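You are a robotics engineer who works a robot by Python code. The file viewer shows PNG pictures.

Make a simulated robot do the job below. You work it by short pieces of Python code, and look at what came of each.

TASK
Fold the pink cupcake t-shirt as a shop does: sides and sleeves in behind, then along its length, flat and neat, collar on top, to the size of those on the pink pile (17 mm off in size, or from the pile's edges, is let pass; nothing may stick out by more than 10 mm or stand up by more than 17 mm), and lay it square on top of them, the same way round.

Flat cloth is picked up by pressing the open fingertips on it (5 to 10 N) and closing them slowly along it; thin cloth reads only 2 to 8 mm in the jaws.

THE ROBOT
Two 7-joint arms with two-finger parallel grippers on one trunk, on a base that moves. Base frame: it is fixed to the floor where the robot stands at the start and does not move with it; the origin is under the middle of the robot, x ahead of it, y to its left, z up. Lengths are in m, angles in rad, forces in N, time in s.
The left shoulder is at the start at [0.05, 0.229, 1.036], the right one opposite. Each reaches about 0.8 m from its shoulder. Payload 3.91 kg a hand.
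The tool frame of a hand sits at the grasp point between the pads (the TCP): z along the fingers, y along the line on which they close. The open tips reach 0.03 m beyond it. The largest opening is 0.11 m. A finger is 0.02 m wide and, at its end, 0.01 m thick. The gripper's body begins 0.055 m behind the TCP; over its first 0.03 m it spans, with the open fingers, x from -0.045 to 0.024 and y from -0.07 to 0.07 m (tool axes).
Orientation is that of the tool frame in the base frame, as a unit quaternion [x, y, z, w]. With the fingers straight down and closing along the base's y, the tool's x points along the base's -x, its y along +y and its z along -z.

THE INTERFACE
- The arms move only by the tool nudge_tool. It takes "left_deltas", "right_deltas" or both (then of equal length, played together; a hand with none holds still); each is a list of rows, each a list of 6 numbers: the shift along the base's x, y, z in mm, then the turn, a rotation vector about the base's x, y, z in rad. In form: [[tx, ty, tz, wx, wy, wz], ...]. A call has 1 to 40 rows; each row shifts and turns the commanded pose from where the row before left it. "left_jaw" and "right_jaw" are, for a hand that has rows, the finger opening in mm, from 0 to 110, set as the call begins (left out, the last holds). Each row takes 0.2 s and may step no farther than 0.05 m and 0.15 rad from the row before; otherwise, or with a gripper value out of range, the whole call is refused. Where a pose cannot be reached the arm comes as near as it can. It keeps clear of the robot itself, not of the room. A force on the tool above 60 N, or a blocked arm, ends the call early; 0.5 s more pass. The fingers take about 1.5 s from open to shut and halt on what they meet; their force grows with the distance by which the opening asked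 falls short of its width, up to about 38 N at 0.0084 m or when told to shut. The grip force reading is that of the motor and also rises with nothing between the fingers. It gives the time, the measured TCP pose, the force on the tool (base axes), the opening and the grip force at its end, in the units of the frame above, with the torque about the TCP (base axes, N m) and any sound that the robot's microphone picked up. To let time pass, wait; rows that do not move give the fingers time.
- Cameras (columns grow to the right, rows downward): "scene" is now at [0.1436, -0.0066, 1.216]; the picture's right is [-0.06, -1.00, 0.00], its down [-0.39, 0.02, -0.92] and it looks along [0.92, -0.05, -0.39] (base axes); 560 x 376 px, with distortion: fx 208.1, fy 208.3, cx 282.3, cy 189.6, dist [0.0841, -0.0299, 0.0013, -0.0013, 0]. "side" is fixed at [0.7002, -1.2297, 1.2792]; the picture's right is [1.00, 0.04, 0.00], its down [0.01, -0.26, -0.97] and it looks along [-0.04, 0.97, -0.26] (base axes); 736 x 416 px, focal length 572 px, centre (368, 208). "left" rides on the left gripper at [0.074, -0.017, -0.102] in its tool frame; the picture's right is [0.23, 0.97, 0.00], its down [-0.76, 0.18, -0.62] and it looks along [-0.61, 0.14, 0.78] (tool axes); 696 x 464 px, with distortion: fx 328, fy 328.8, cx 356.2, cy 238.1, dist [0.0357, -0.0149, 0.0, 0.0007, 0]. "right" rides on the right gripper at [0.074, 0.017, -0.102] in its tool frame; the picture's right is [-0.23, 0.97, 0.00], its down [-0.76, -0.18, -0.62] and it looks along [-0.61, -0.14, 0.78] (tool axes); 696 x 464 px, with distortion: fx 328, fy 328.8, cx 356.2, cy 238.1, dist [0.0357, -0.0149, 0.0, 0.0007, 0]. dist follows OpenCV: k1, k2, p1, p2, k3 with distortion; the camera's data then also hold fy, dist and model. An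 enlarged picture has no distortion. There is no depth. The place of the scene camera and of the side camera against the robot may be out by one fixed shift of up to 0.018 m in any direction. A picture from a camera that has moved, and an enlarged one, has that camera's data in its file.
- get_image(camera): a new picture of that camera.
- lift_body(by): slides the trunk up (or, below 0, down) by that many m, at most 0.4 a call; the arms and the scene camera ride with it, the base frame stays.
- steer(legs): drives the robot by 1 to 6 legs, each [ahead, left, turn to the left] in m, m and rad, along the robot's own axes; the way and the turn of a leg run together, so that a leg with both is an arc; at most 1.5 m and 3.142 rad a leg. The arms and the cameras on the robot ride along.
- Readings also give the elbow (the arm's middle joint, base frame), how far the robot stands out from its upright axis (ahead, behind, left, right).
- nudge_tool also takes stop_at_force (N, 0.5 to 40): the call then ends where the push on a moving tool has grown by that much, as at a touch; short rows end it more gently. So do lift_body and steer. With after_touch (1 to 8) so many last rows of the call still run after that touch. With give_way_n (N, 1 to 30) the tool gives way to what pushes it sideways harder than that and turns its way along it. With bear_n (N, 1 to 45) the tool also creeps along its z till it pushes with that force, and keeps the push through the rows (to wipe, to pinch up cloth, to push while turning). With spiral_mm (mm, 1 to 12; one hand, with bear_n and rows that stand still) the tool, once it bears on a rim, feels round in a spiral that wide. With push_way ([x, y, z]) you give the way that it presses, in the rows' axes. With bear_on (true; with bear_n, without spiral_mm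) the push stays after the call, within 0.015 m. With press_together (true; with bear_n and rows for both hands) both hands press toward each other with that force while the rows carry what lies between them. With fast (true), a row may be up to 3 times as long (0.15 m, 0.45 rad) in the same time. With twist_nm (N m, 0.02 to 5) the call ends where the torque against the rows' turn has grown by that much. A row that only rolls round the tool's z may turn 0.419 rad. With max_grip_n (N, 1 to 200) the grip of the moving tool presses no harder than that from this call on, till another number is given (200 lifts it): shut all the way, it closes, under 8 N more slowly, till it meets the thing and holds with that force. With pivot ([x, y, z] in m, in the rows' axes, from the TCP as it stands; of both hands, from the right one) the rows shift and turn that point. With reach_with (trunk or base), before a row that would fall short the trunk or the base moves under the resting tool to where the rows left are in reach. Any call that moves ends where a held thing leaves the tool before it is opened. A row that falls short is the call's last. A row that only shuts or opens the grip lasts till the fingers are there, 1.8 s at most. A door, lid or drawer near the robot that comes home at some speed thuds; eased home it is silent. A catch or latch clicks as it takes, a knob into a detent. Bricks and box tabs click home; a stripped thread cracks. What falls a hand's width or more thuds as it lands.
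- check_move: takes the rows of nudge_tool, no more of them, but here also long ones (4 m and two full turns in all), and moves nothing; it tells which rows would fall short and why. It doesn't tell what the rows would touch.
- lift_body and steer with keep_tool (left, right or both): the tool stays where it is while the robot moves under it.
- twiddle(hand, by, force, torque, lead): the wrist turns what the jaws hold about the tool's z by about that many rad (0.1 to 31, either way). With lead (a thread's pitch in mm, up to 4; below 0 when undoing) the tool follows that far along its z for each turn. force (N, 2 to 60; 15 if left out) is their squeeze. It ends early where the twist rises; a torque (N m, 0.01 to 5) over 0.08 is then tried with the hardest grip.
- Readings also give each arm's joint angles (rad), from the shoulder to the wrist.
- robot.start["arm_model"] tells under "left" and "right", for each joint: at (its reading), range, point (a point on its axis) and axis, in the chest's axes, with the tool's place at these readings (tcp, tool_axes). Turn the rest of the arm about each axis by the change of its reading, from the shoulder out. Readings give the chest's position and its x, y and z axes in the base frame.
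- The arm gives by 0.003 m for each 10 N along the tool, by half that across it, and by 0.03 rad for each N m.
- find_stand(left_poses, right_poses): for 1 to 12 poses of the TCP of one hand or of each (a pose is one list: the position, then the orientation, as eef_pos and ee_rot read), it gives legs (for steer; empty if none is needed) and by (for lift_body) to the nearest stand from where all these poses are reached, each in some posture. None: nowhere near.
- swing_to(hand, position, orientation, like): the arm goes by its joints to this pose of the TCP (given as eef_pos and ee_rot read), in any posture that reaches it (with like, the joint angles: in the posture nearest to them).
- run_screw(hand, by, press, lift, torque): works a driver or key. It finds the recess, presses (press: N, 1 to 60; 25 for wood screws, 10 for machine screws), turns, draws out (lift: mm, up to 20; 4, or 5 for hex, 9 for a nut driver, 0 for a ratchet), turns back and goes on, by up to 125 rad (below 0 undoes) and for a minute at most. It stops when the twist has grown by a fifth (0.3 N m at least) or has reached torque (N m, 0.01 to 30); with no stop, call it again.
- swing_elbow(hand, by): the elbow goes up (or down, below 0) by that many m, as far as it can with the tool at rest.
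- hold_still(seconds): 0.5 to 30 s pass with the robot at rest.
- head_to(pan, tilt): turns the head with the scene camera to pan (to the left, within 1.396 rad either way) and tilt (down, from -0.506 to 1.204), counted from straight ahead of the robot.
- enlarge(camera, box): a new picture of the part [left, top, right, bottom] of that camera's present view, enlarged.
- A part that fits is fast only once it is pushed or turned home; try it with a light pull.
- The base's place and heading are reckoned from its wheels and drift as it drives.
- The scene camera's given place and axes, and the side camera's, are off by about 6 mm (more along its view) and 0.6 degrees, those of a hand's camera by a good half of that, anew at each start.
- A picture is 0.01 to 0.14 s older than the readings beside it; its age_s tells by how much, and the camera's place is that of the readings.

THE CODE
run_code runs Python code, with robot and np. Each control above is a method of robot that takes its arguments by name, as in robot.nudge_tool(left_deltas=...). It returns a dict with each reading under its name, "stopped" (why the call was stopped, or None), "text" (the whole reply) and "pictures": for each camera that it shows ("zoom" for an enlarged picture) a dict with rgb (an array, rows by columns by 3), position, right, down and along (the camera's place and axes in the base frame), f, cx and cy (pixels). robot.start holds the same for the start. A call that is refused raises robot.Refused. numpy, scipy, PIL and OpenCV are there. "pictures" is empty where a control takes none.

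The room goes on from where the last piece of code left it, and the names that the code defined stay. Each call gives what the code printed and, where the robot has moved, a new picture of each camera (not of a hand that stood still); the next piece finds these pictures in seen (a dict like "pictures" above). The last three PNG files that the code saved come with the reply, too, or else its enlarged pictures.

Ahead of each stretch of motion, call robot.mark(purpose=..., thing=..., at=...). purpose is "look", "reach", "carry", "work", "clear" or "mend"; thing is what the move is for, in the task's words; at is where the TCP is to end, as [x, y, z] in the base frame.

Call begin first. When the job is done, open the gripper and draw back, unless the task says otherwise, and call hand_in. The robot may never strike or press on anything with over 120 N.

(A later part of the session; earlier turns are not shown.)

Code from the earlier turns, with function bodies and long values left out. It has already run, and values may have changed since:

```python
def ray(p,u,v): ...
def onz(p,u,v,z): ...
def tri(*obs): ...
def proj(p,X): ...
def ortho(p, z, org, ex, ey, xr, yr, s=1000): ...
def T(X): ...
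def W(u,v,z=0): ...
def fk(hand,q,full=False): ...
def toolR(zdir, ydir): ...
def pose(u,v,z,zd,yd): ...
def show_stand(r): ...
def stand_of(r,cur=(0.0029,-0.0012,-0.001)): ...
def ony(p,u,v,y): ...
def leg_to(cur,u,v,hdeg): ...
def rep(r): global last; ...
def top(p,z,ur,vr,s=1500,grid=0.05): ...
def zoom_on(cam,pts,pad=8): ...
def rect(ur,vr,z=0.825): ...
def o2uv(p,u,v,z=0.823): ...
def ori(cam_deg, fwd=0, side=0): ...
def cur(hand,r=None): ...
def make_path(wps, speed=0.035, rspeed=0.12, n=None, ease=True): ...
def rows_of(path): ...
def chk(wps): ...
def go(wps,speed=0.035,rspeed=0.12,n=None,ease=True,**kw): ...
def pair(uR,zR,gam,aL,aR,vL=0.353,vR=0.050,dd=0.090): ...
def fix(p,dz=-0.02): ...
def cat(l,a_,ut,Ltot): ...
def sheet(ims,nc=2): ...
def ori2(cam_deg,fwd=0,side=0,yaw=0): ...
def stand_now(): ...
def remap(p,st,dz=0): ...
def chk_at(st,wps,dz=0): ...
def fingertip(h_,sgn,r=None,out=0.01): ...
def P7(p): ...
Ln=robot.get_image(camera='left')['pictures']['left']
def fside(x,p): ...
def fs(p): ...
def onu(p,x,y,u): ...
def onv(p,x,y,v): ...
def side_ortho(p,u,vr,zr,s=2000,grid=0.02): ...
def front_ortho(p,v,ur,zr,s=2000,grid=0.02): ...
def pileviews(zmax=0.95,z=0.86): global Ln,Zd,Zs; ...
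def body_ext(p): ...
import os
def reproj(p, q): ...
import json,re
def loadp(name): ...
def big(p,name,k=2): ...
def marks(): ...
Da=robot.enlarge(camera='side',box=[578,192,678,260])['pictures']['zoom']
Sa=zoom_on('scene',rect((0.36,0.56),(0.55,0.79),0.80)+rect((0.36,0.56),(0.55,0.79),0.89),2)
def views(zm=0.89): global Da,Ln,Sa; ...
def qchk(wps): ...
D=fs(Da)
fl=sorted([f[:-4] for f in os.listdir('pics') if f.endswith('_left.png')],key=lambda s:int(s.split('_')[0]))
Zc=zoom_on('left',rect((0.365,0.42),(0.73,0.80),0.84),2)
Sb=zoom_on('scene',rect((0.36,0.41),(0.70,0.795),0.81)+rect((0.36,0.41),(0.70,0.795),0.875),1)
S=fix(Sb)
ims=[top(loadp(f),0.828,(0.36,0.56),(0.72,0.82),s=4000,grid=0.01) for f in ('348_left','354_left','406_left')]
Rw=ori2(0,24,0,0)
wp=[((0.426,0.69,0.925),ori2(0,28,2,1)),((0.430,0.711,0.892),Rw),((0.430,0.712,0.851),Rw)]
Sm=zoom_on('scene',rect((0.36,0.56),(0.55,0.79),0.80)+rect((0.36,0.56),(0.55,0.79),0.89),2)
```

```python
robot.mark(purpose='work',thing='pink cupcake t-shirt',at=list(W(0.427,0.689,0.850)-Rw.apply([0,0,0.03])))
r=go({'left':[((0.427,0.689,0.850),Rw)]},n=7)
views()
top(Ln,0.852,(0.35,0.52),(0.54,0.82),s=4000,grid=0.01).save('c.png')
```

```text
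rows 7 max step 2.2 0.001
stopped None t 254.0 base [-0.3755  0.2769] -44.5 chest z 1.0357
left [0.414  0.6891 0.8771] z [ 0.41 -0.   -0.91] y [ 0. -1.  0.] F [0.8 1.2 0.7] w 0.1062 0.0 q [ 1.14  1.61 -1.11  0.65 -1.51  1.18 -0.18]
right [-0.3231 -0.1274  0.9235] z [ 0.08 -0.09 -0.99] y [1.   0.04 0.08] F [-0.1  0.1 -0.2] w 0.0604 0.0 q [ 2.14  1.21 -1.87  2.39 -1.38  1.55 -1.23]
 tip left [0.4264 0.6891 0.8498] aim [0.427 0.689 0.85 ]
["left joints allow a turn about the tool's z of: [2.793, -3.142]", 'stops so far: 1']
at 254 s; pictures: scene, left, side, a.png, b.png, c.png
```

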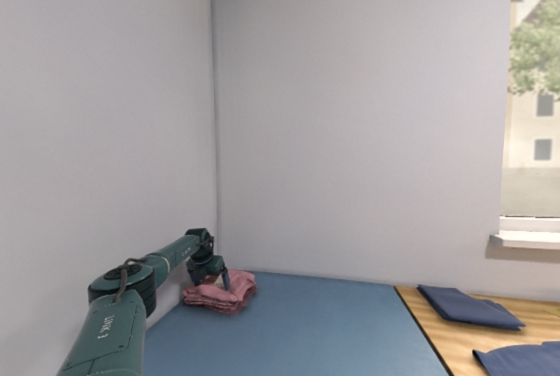

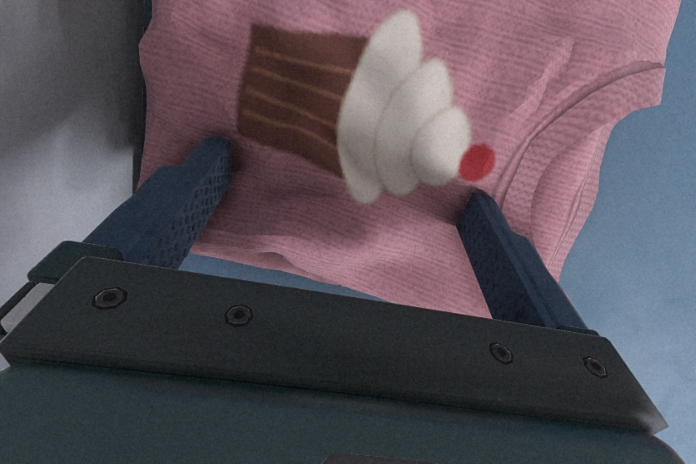

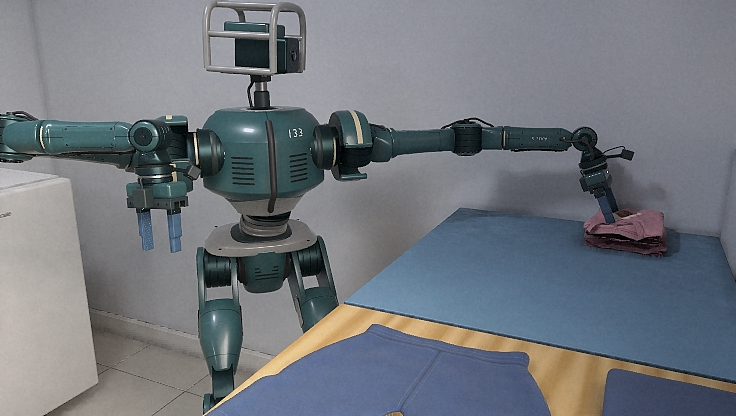

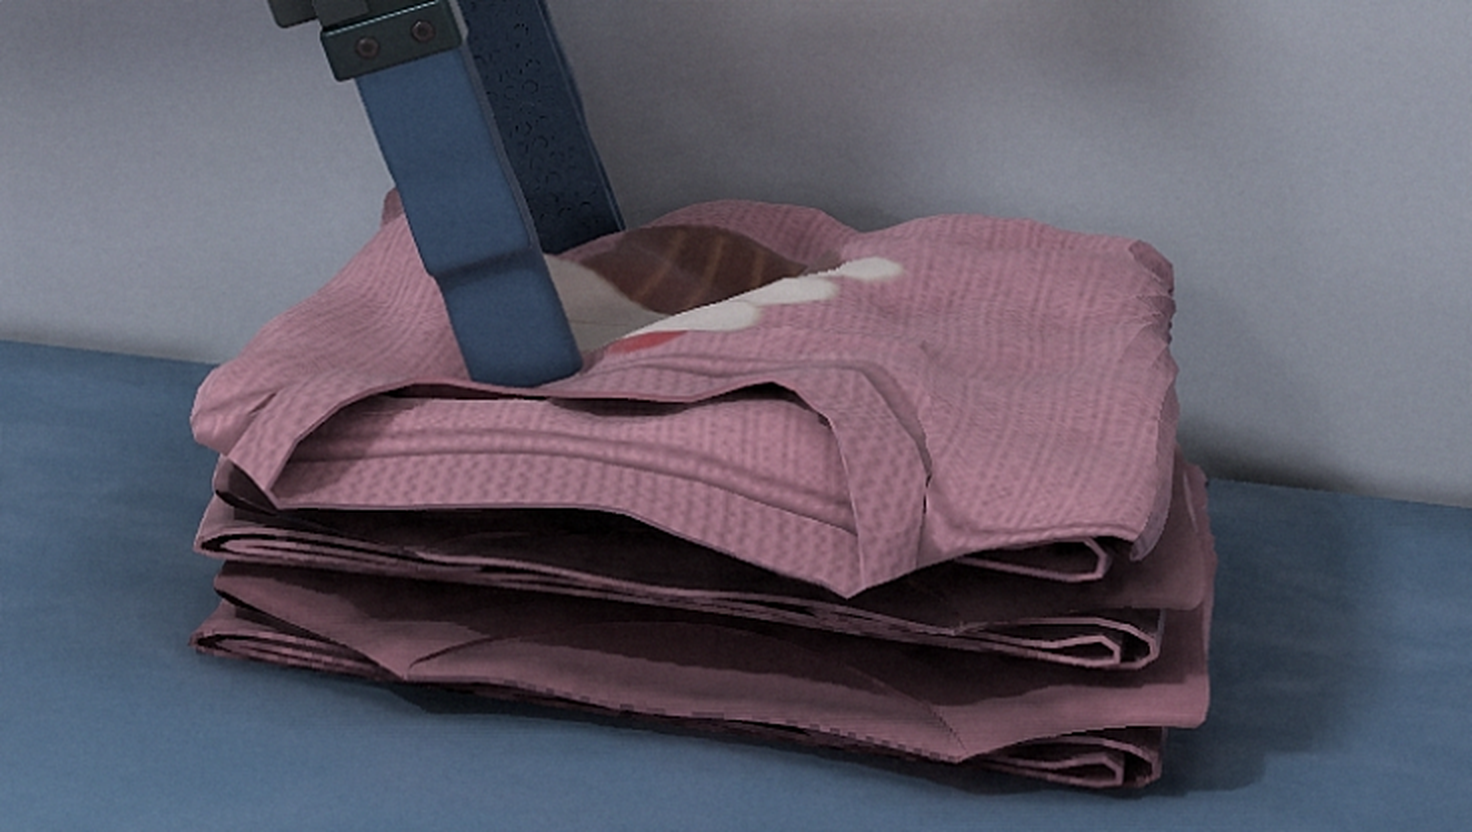

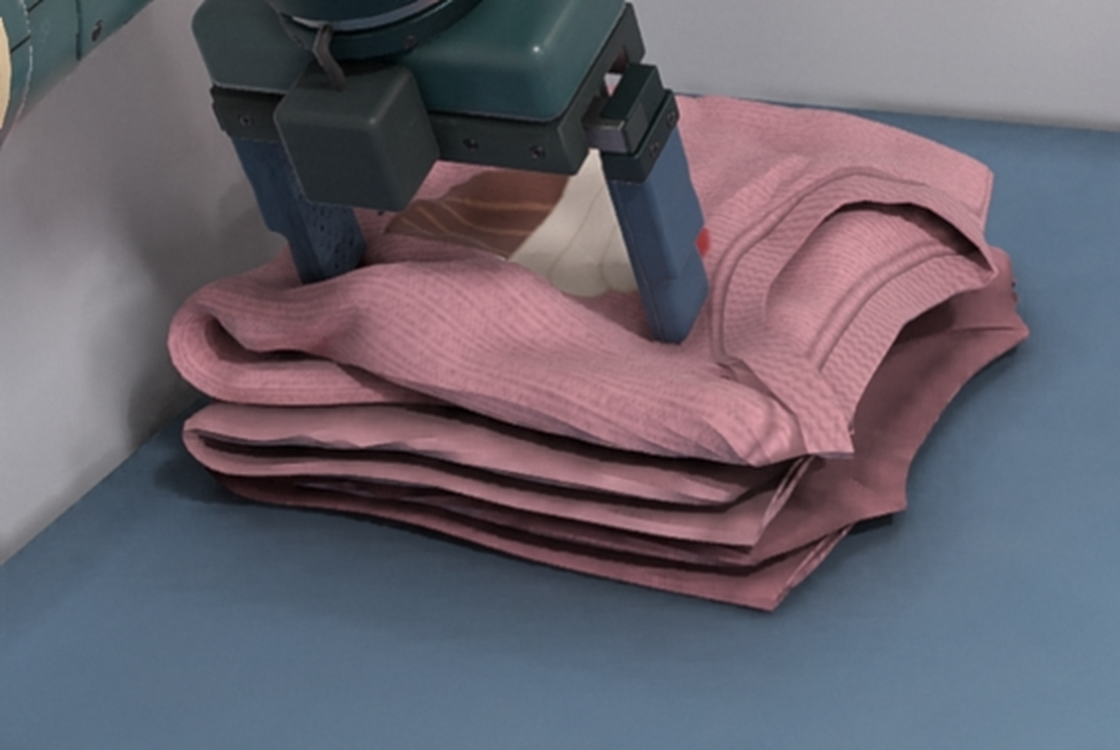

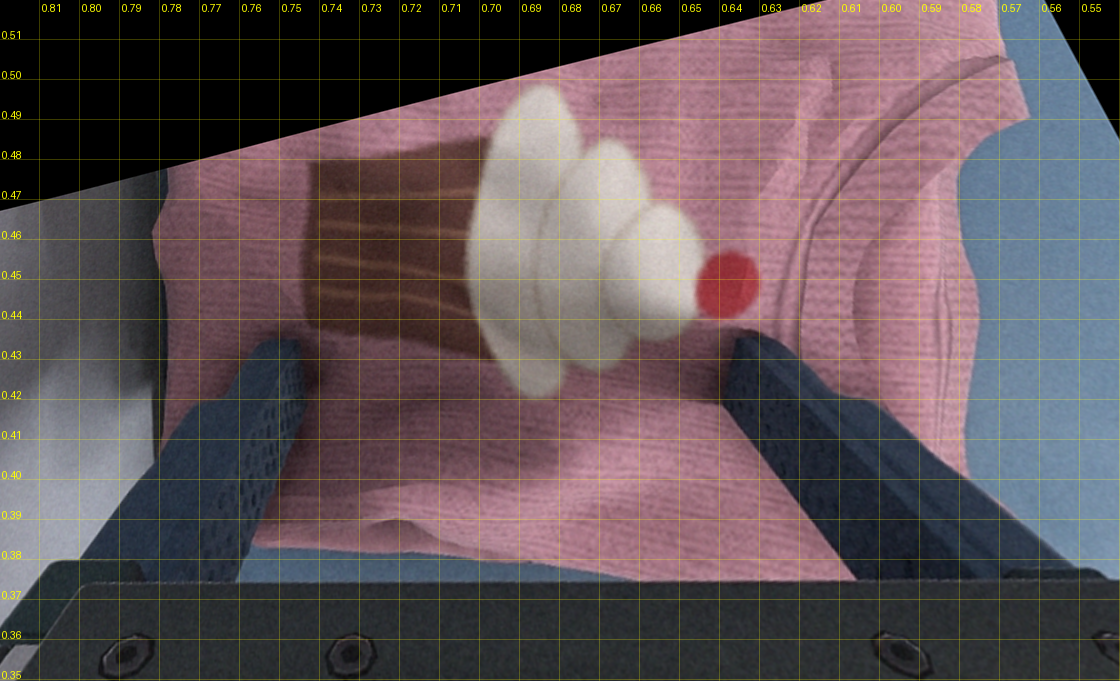

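```python
Rv=ori2(0,28,4,0)
robot.mark(purpose='reach',thing='pink cupcake t-shirt',at=list(W(0.412,0.665,0.925)-Rv.apply([0,0,0.03])))
r=go({'left':[((0.426,0.688,0.868),Rw),((0.424,0.686,0.892),Rw),((0.412,0.665,0.925),Rv)]},speed=0.010,rspeed=0.06)
views()
top(Ln,0.855,(0.35,0.56),(0.54,0.82),s=4000,grid=0.01).save('c.png')
```

```text
rows 11 max step 9.9 0.022
stopped None t 256.6 base [-0.3755  0.2769] -44.5 chest z 1.036
left [0.3976 0.6622 0.9512] z [ 0.47  0.06 -0.88] y [-0.01 -1.   -0.07] F [ 0.6  0.8 -0.1] w 0.1063 0.1 q [ 1.29  1.74 -1.06  1.   -1.74  1.3   0.03]
right [-0.3229 -0.1274  0.9235] z [ 0.08 -0.09 -0.99] y [1.   0.04 0.08] F [0.  0.  0.1] w 0.0604 0.0 q [ 2.14  1.21 -1.87  2.39 -1.38  1.55 -1.23]
 tip left [0.4118 0.6639 0.9248] aim [0.412 0.665 0.925]
["left joints allow a turn about the tool's z of: [2.967, -2.967]", 'stops so far: 1']
at 257 s; pictures: scene, left, side, a.png, b.png, c.png
```

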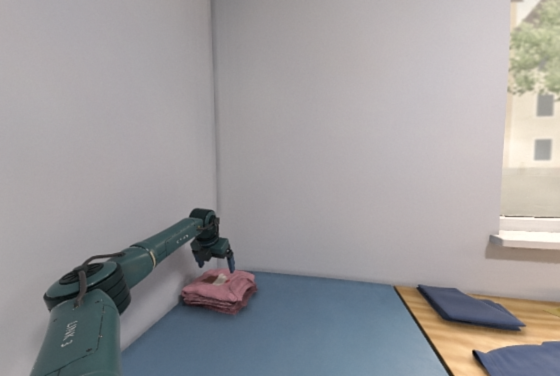

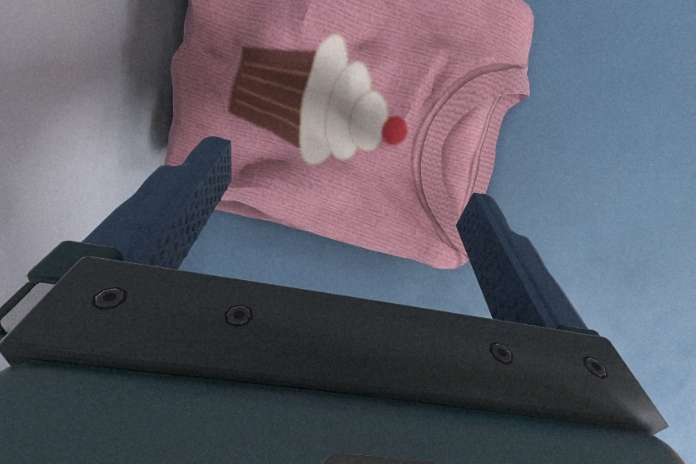

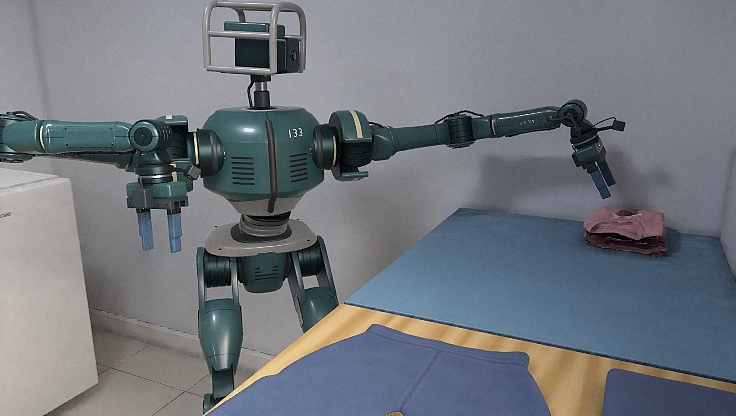

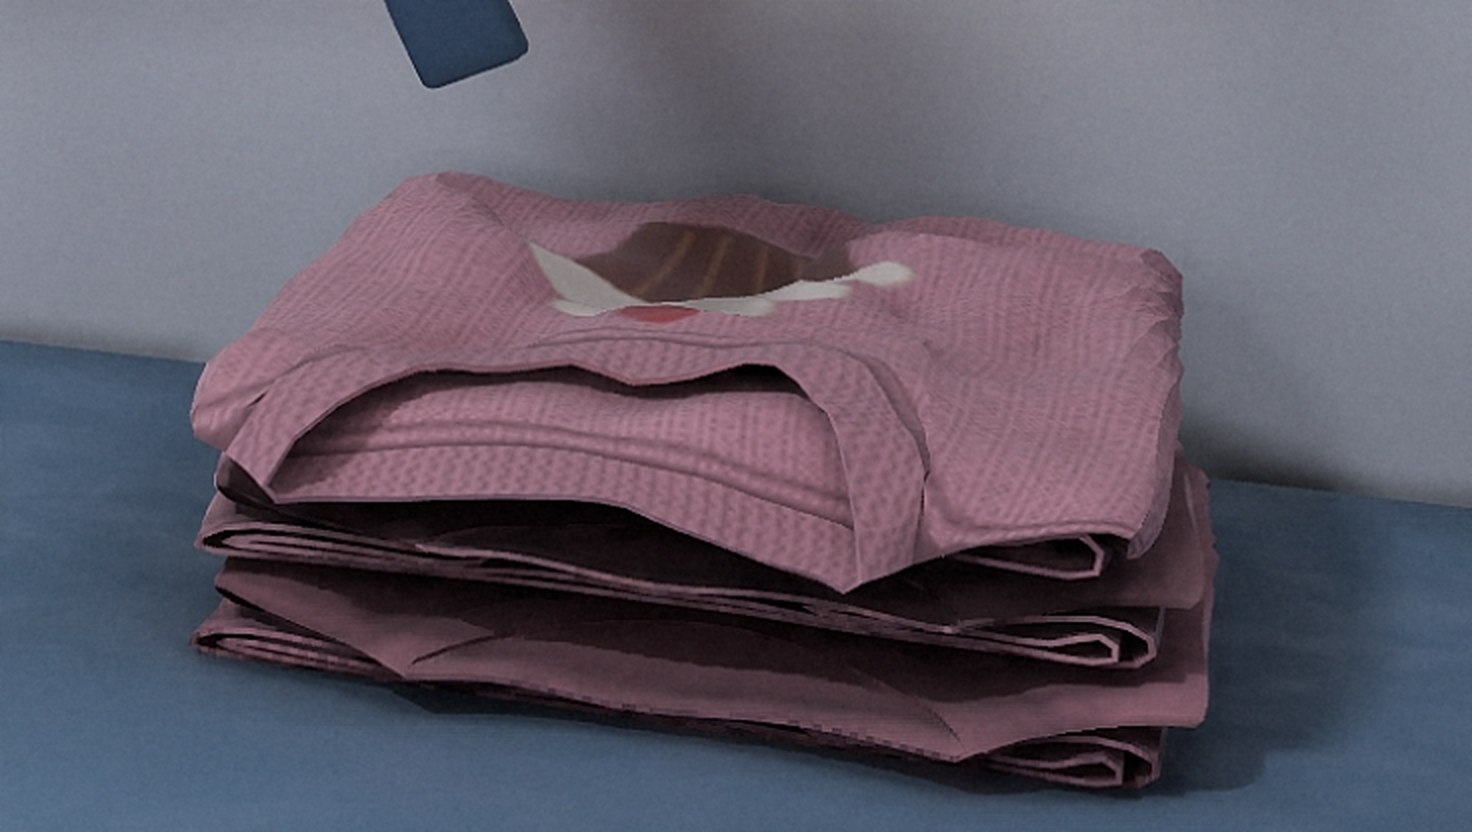

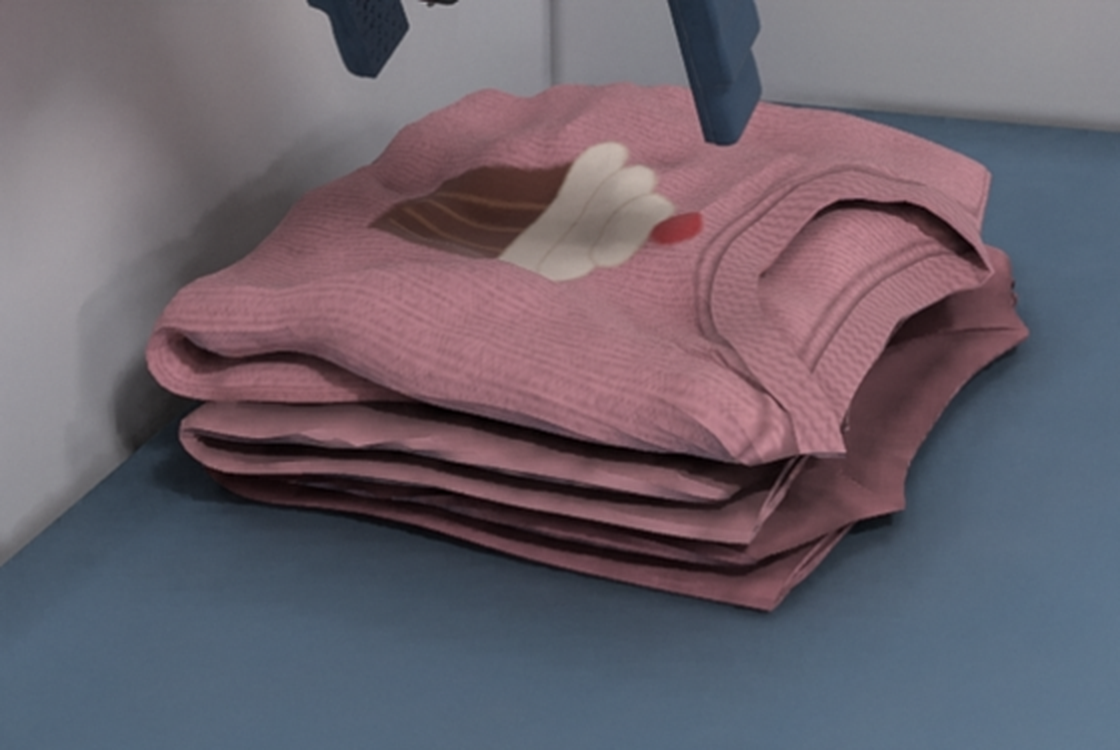

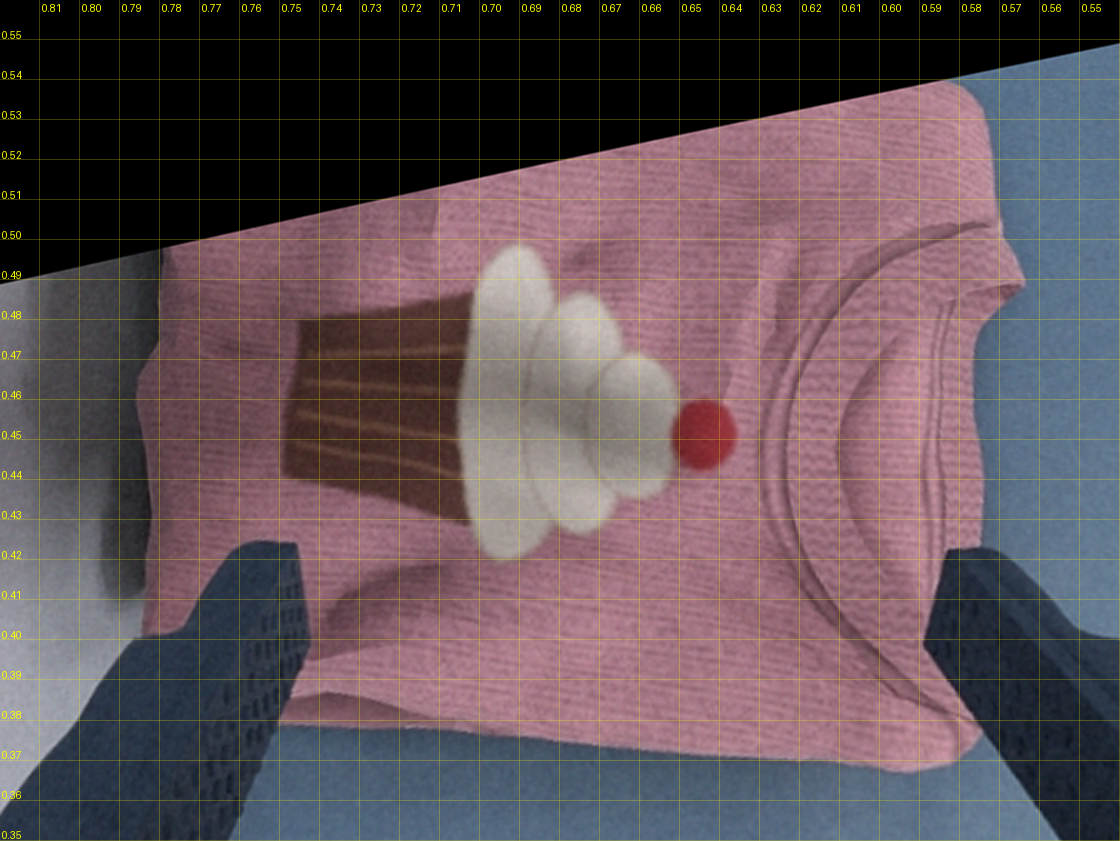

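```python
Rw=ori2(0,20,0,-6)
wp=[((0.403,0.70,0.90),ori2(0,21,1,-5)),((0.402,0.708,0.878),Rw),((0.402,0.708,0.848),Rw)]
print(qchk(wp+[((0.400,0.688,0.848),Rw)]),body_ext(wp[-1]))
robot.mark(purpose='reach',thing='pink cupcake t-shirt',at=list(W(0.402,0.708,0.848)-Rw.apply([0,0,0.03])))
r=go({'left':wp},speed=0.012,rspeed=0.06)
Sm=zoom_on('scene',rect((0.36,0.56),(0.55,0.79),0.80)+rect((0.36,0.56),(0.55,0.79),0.89),2)
robot.mark(purpose='work',thing='pink cupcake t-shirt',at=list(W(0.401,0.694,0.848)-Rw.apply([0,0,0.03])))
r=go({'left':[((0.401,0.694,0.848),Rw)]},n=7)
views();big(Sm,'c.png')
```

```text
every row is in reach (np.float64(0.7893), np.float64(0.919))
rows 11 max step 11.6 0.037
stopped None t 259.1 base [-0.3755  0.2769] -44.5 chest z 1.036
left [0.3922 0.7102 0.8764] z [ 0.34 -0.04 -0.94] y [-0.1  -0.99  0.  ] F [0.8 0.2 0.8] w 0.1063 0.1 q [ 1.18  1.6  -1.09  0.55 -1.51  1.31 -0.39]
right [-0.3231 -0.1274  0.9235] z [ 0.08 -0.09 -0.99] y [1.   0.04 0.08] F [-0.1  0.1  0.1] w 0.0604 0.0 q [ 2.14  1.21 -1.87  2.39 -1.38  1.55 -1.23]
 tip left [0.4023 0.7092 0.8482] aim [0.402 0.708 0.848]
["left joints allow a turn about the tool's z of: [2.618, -3.316]", 'stops so far: 1']
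rows 7 max step 3.0 0.001
stopped None t 260.7 base [-0.3755  0.2769] -44.5 chest z 1.0359
left [0.3911 0.6949 0.877 ] z [ 0.34 -0.04 -0.94] y [-0.11 -0.99 -0.  ] F [0.7 0.9 0.3] w 0.1062 0.0 q [ 1.14  1.65 -1.14  0.68 -1.45  1.26 -0.3 ]
right [-0.3231 -0.1274  0.9235] z [ 0.08 -0.09 -0.99] y [1.   0.04 0.08] F [ 0.  -0.1 -0.1] w 0.0604 0.0 q [ 2.14  1.21 -1.87  2.39 -1.38  1.55 -1.23]
 tip left [0.4014 0.6939 0.8489] aim [0.401 0.694 0.848]
["left joints allow a turn about the tool's z of: [2.618, -3.316]", 'stops so far: 1']
at 261 s; pictures: scene, left, side, a.png, b.png, c.png
```

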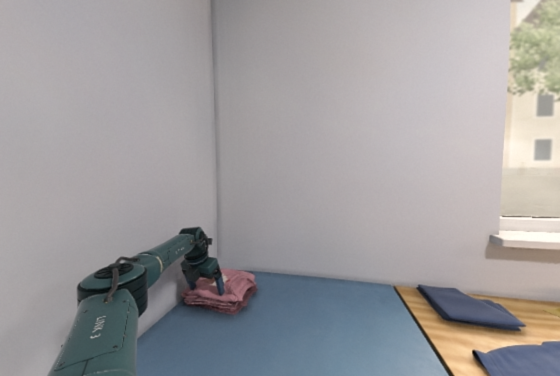

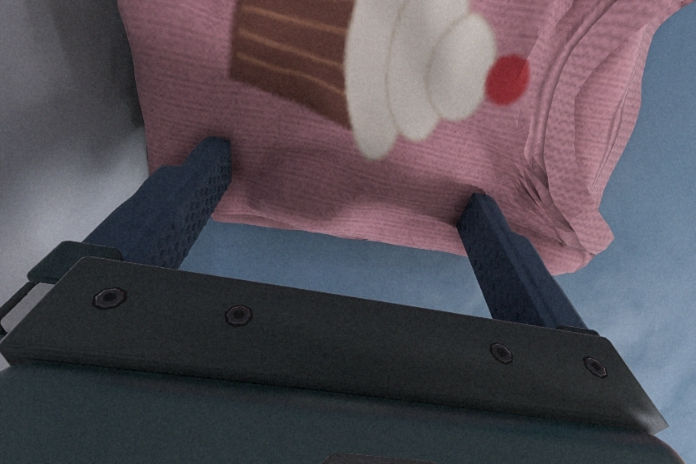

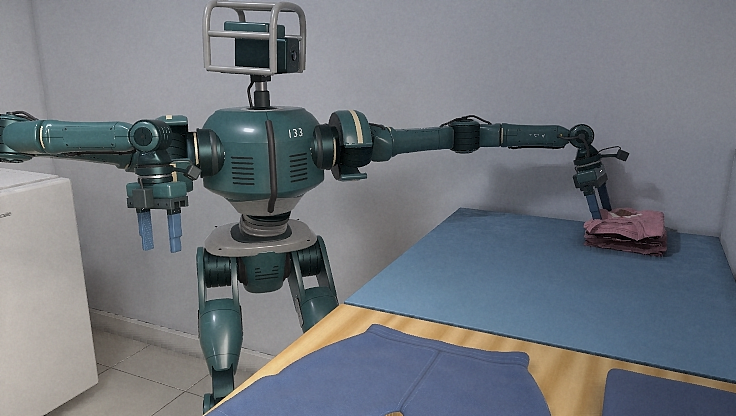

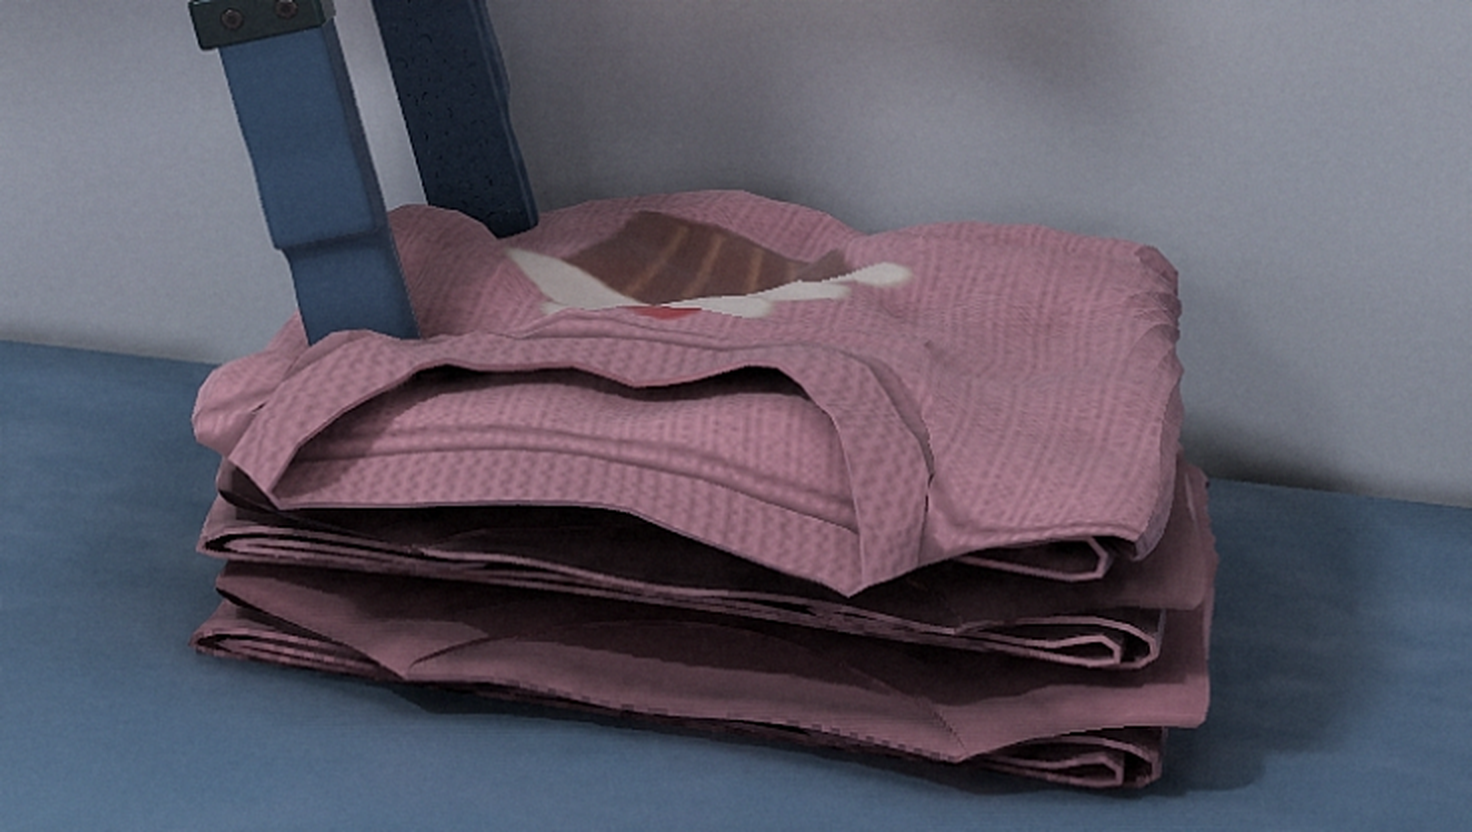

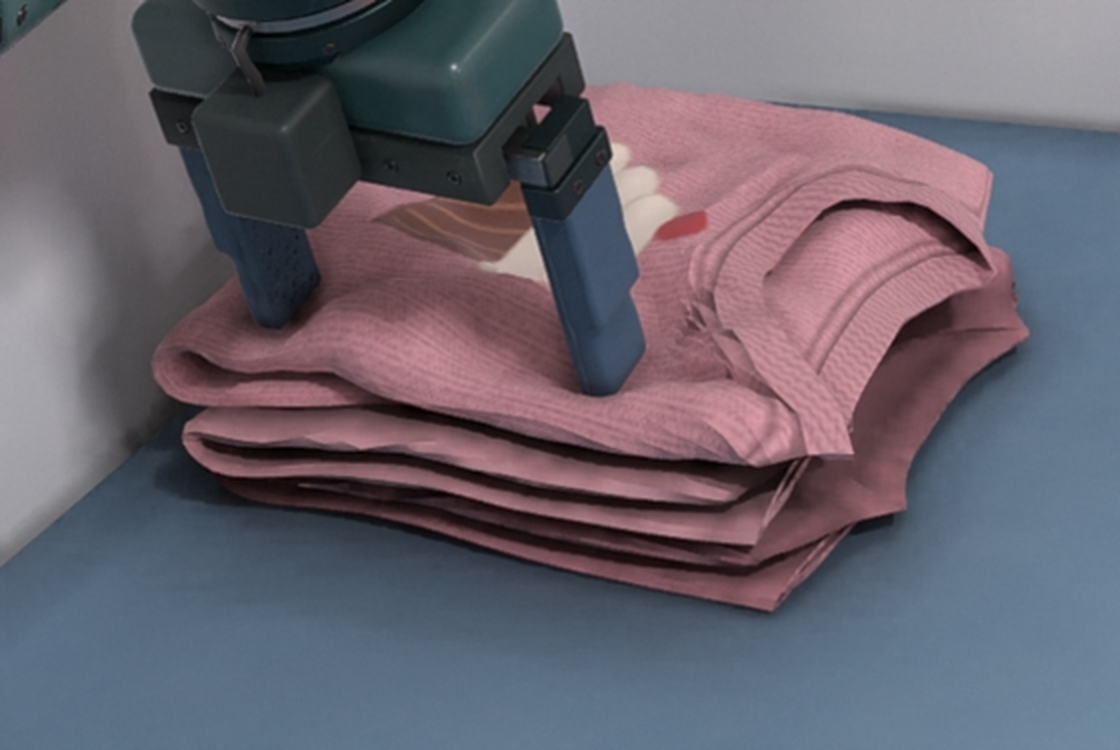

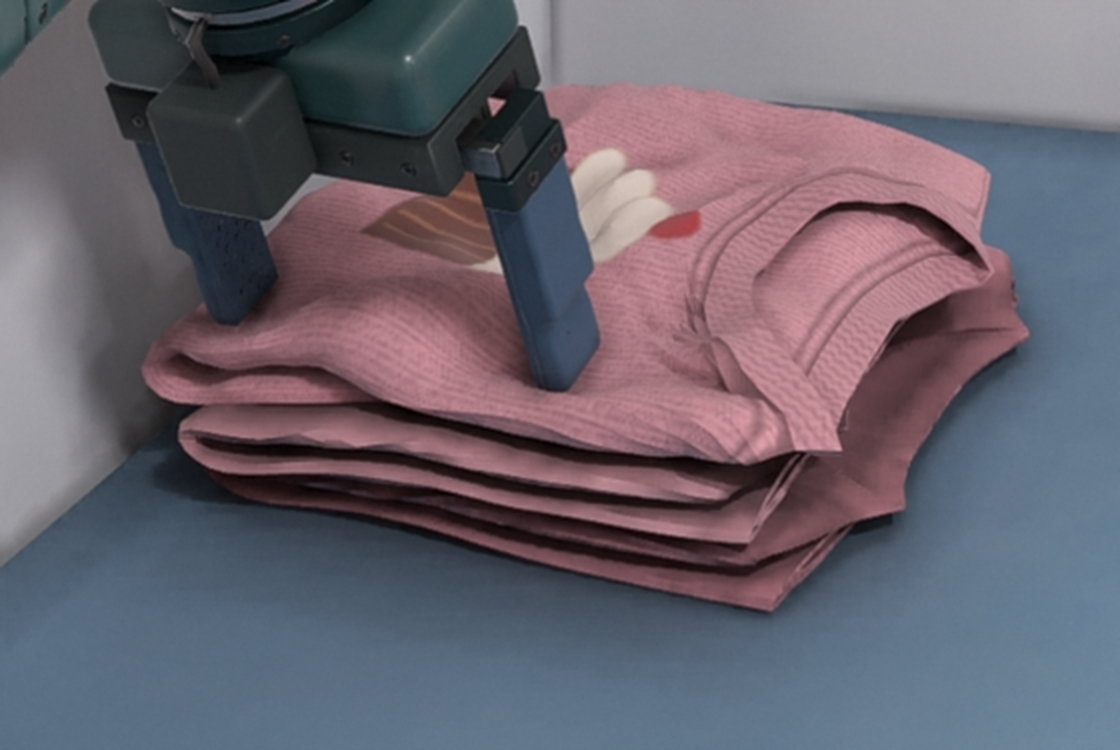

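```python
robot.mark(purpose='work',thing='pink cupcake t-shirt',at=list(W(0.400,0.681,0.843)-Rw.apply([0,0,0.03])))
r=go({'left':[((0.401,0.692,0.8435),Rw),((0.400,0.681,0.843),Rw)]},n=9)
views()
```

```text
rows 9 max step 2.8 0.002
stopped None t 262.9 base [-0.3755  0.2769] -44.5 chest z 1.0359
left [0.39   0.6816 0.8708] z [ 0.34 -0.04 -0.94] y [-0.11 -0.99 -0.  ] F [0.5 1.6 1.1] w 0.1062 0.1 q [ 1.12  1.67 -1.17  0.75 -1.43  1.24 -0.25]
right [-0.3231 -0.1274  0.9235] z [ 0.08 -0.09 -0.99] y [1.   0.04 0.08] F [-0.1 -0.1 -0.1] w 0.0604 0.0 q [ 2.14  1.21 -1.87  2.39 -1.38  1.55 -1.23]
 tip left [0.4001 0.6805 0.8426] aim [0.4   0.681 0.843]
["left joints allow a turn about the tool's z of: [2.618, -3.142]", 'stops so far: 1']
at 263 s; pictures: scene, left, side, a.png, b.png
```

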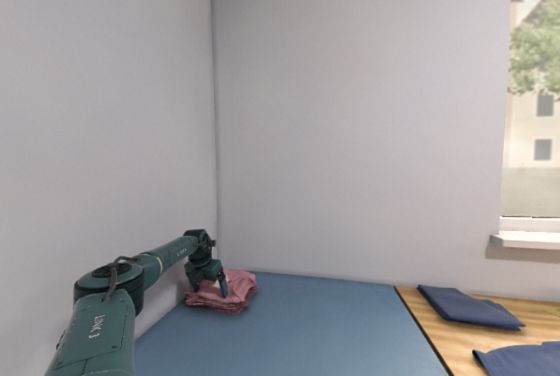

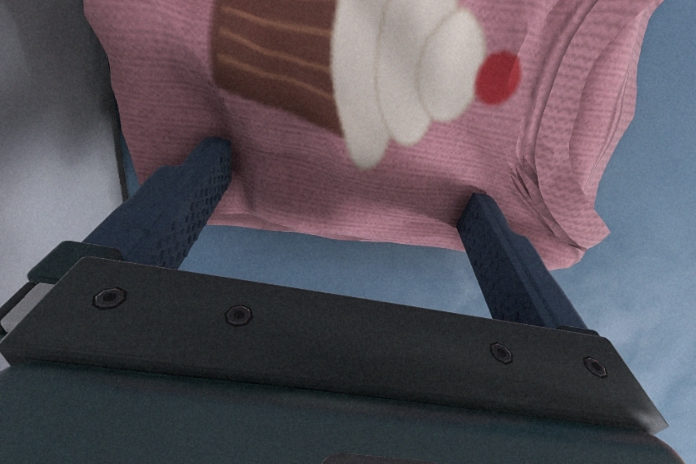

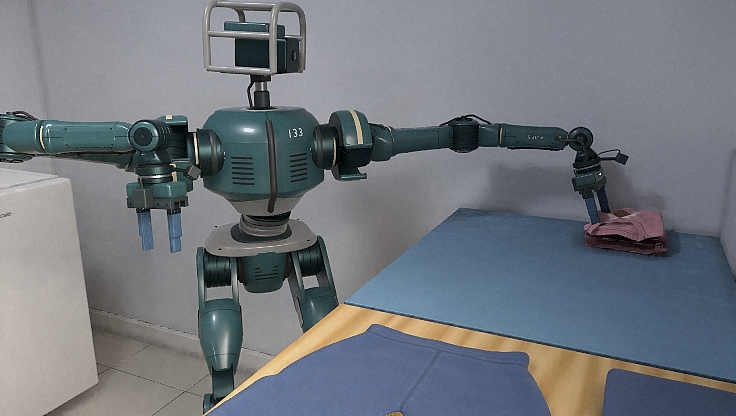

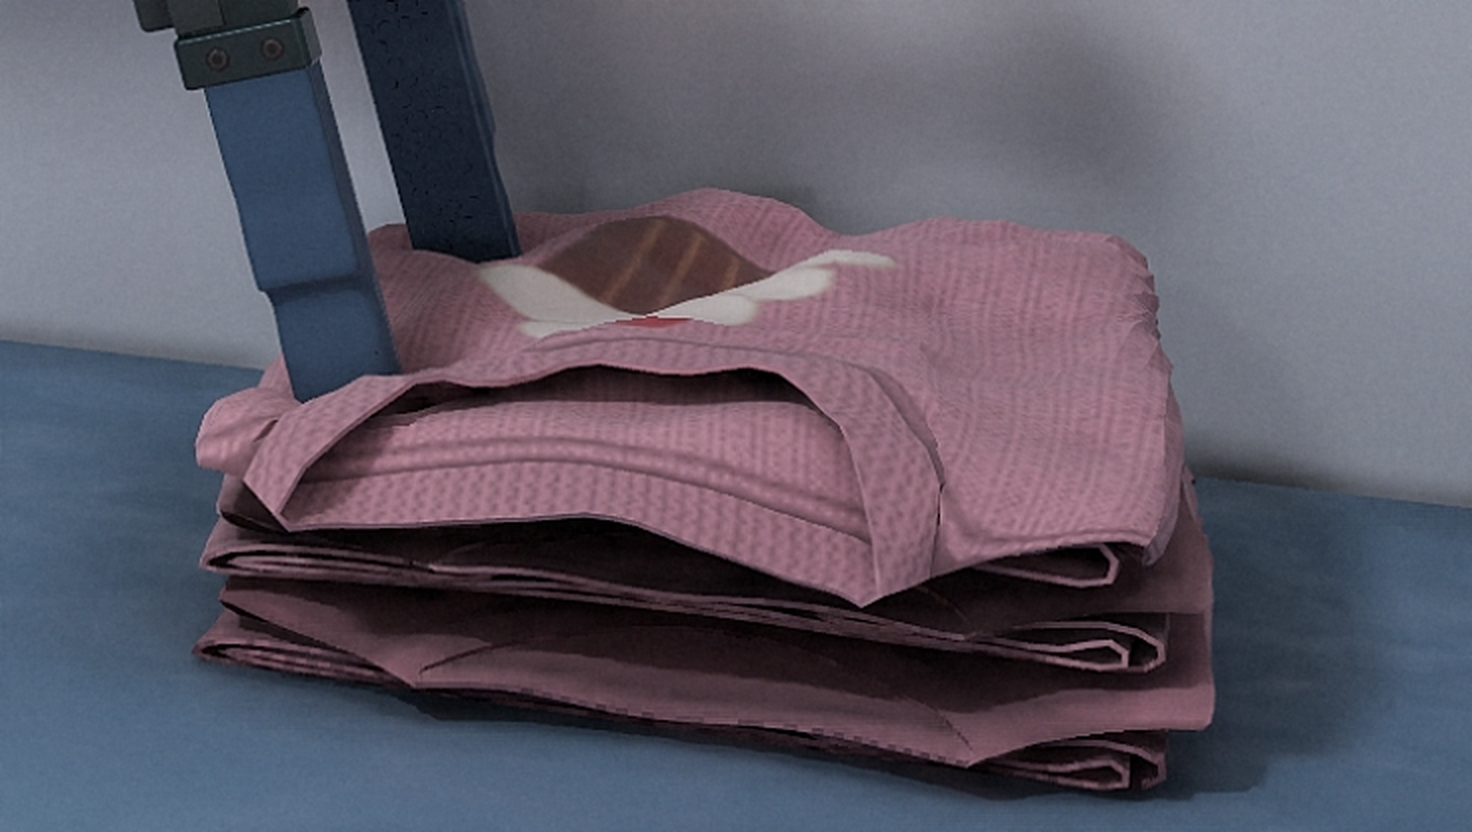

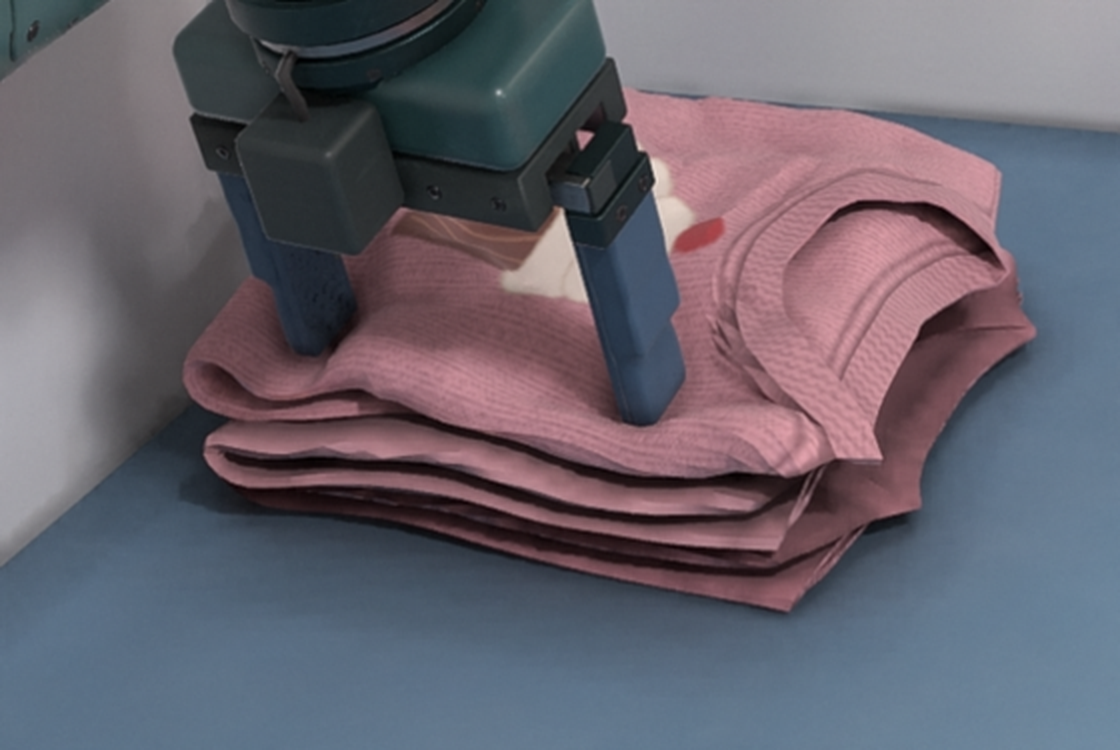

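```python
Rv=ori2(0,38,8,4)
robot.mark(purpose='clear',thing='pink cupcake t-shirt',at=list(W(0.41,0.64,0.965)-Rv.apply([0,0,0.03])))
r=go({'left':[((0.400,0.680,0.862),Rw),((0.400,0.679,0.89),Rw),((0.41,0.64,0.965),Rv)]},speed=0.012,rspeed=0.06)
views()
La=zoom_on('left',rect((0.35,0.57),(0.54,0.80),0.85),4);print(T(La['position']))
top(La,0.855,(0.33,0.59),(0.52,0.82),s=3500,grid=0.02).save('c.png')
```

```text
rows 14 max step 11.7 0.048
stopped None t 266.2 base [-0.3755  0.2769] -44.5 chest z 1.0356
left [0.391  0.6353 0.9881] z [ 0.61  0.15 -0.78] y [ 0.07 -0.99 -0.14] F [0.7 0.6 0.2] w 0.1063 0.0 q [ 1.16  1.86 -0.99  1.3  -1.84  1.18  0.31]
right [-0.323  -0.1275  0.9235] z [ 0.08 -0.09 -0.99] y [1.   0.04 0.08] F [ 0.   0.  -0.1] w 0.0604 0.0 q [ 2.14  1.21 -1.87  2.39 -1.38  1.55 -1.23]
 tip left [0.4092 0.6398 0.9647] aim [0.41  0.64  0.965]
["left joints allow a turn about the tool's z of: [3.316, -2.618]", 'stops so far: 1']
[0.3867 0.6351 1.1146]
at 266 s; pictures: scene, left, side, a.png, b.png, c.png
```

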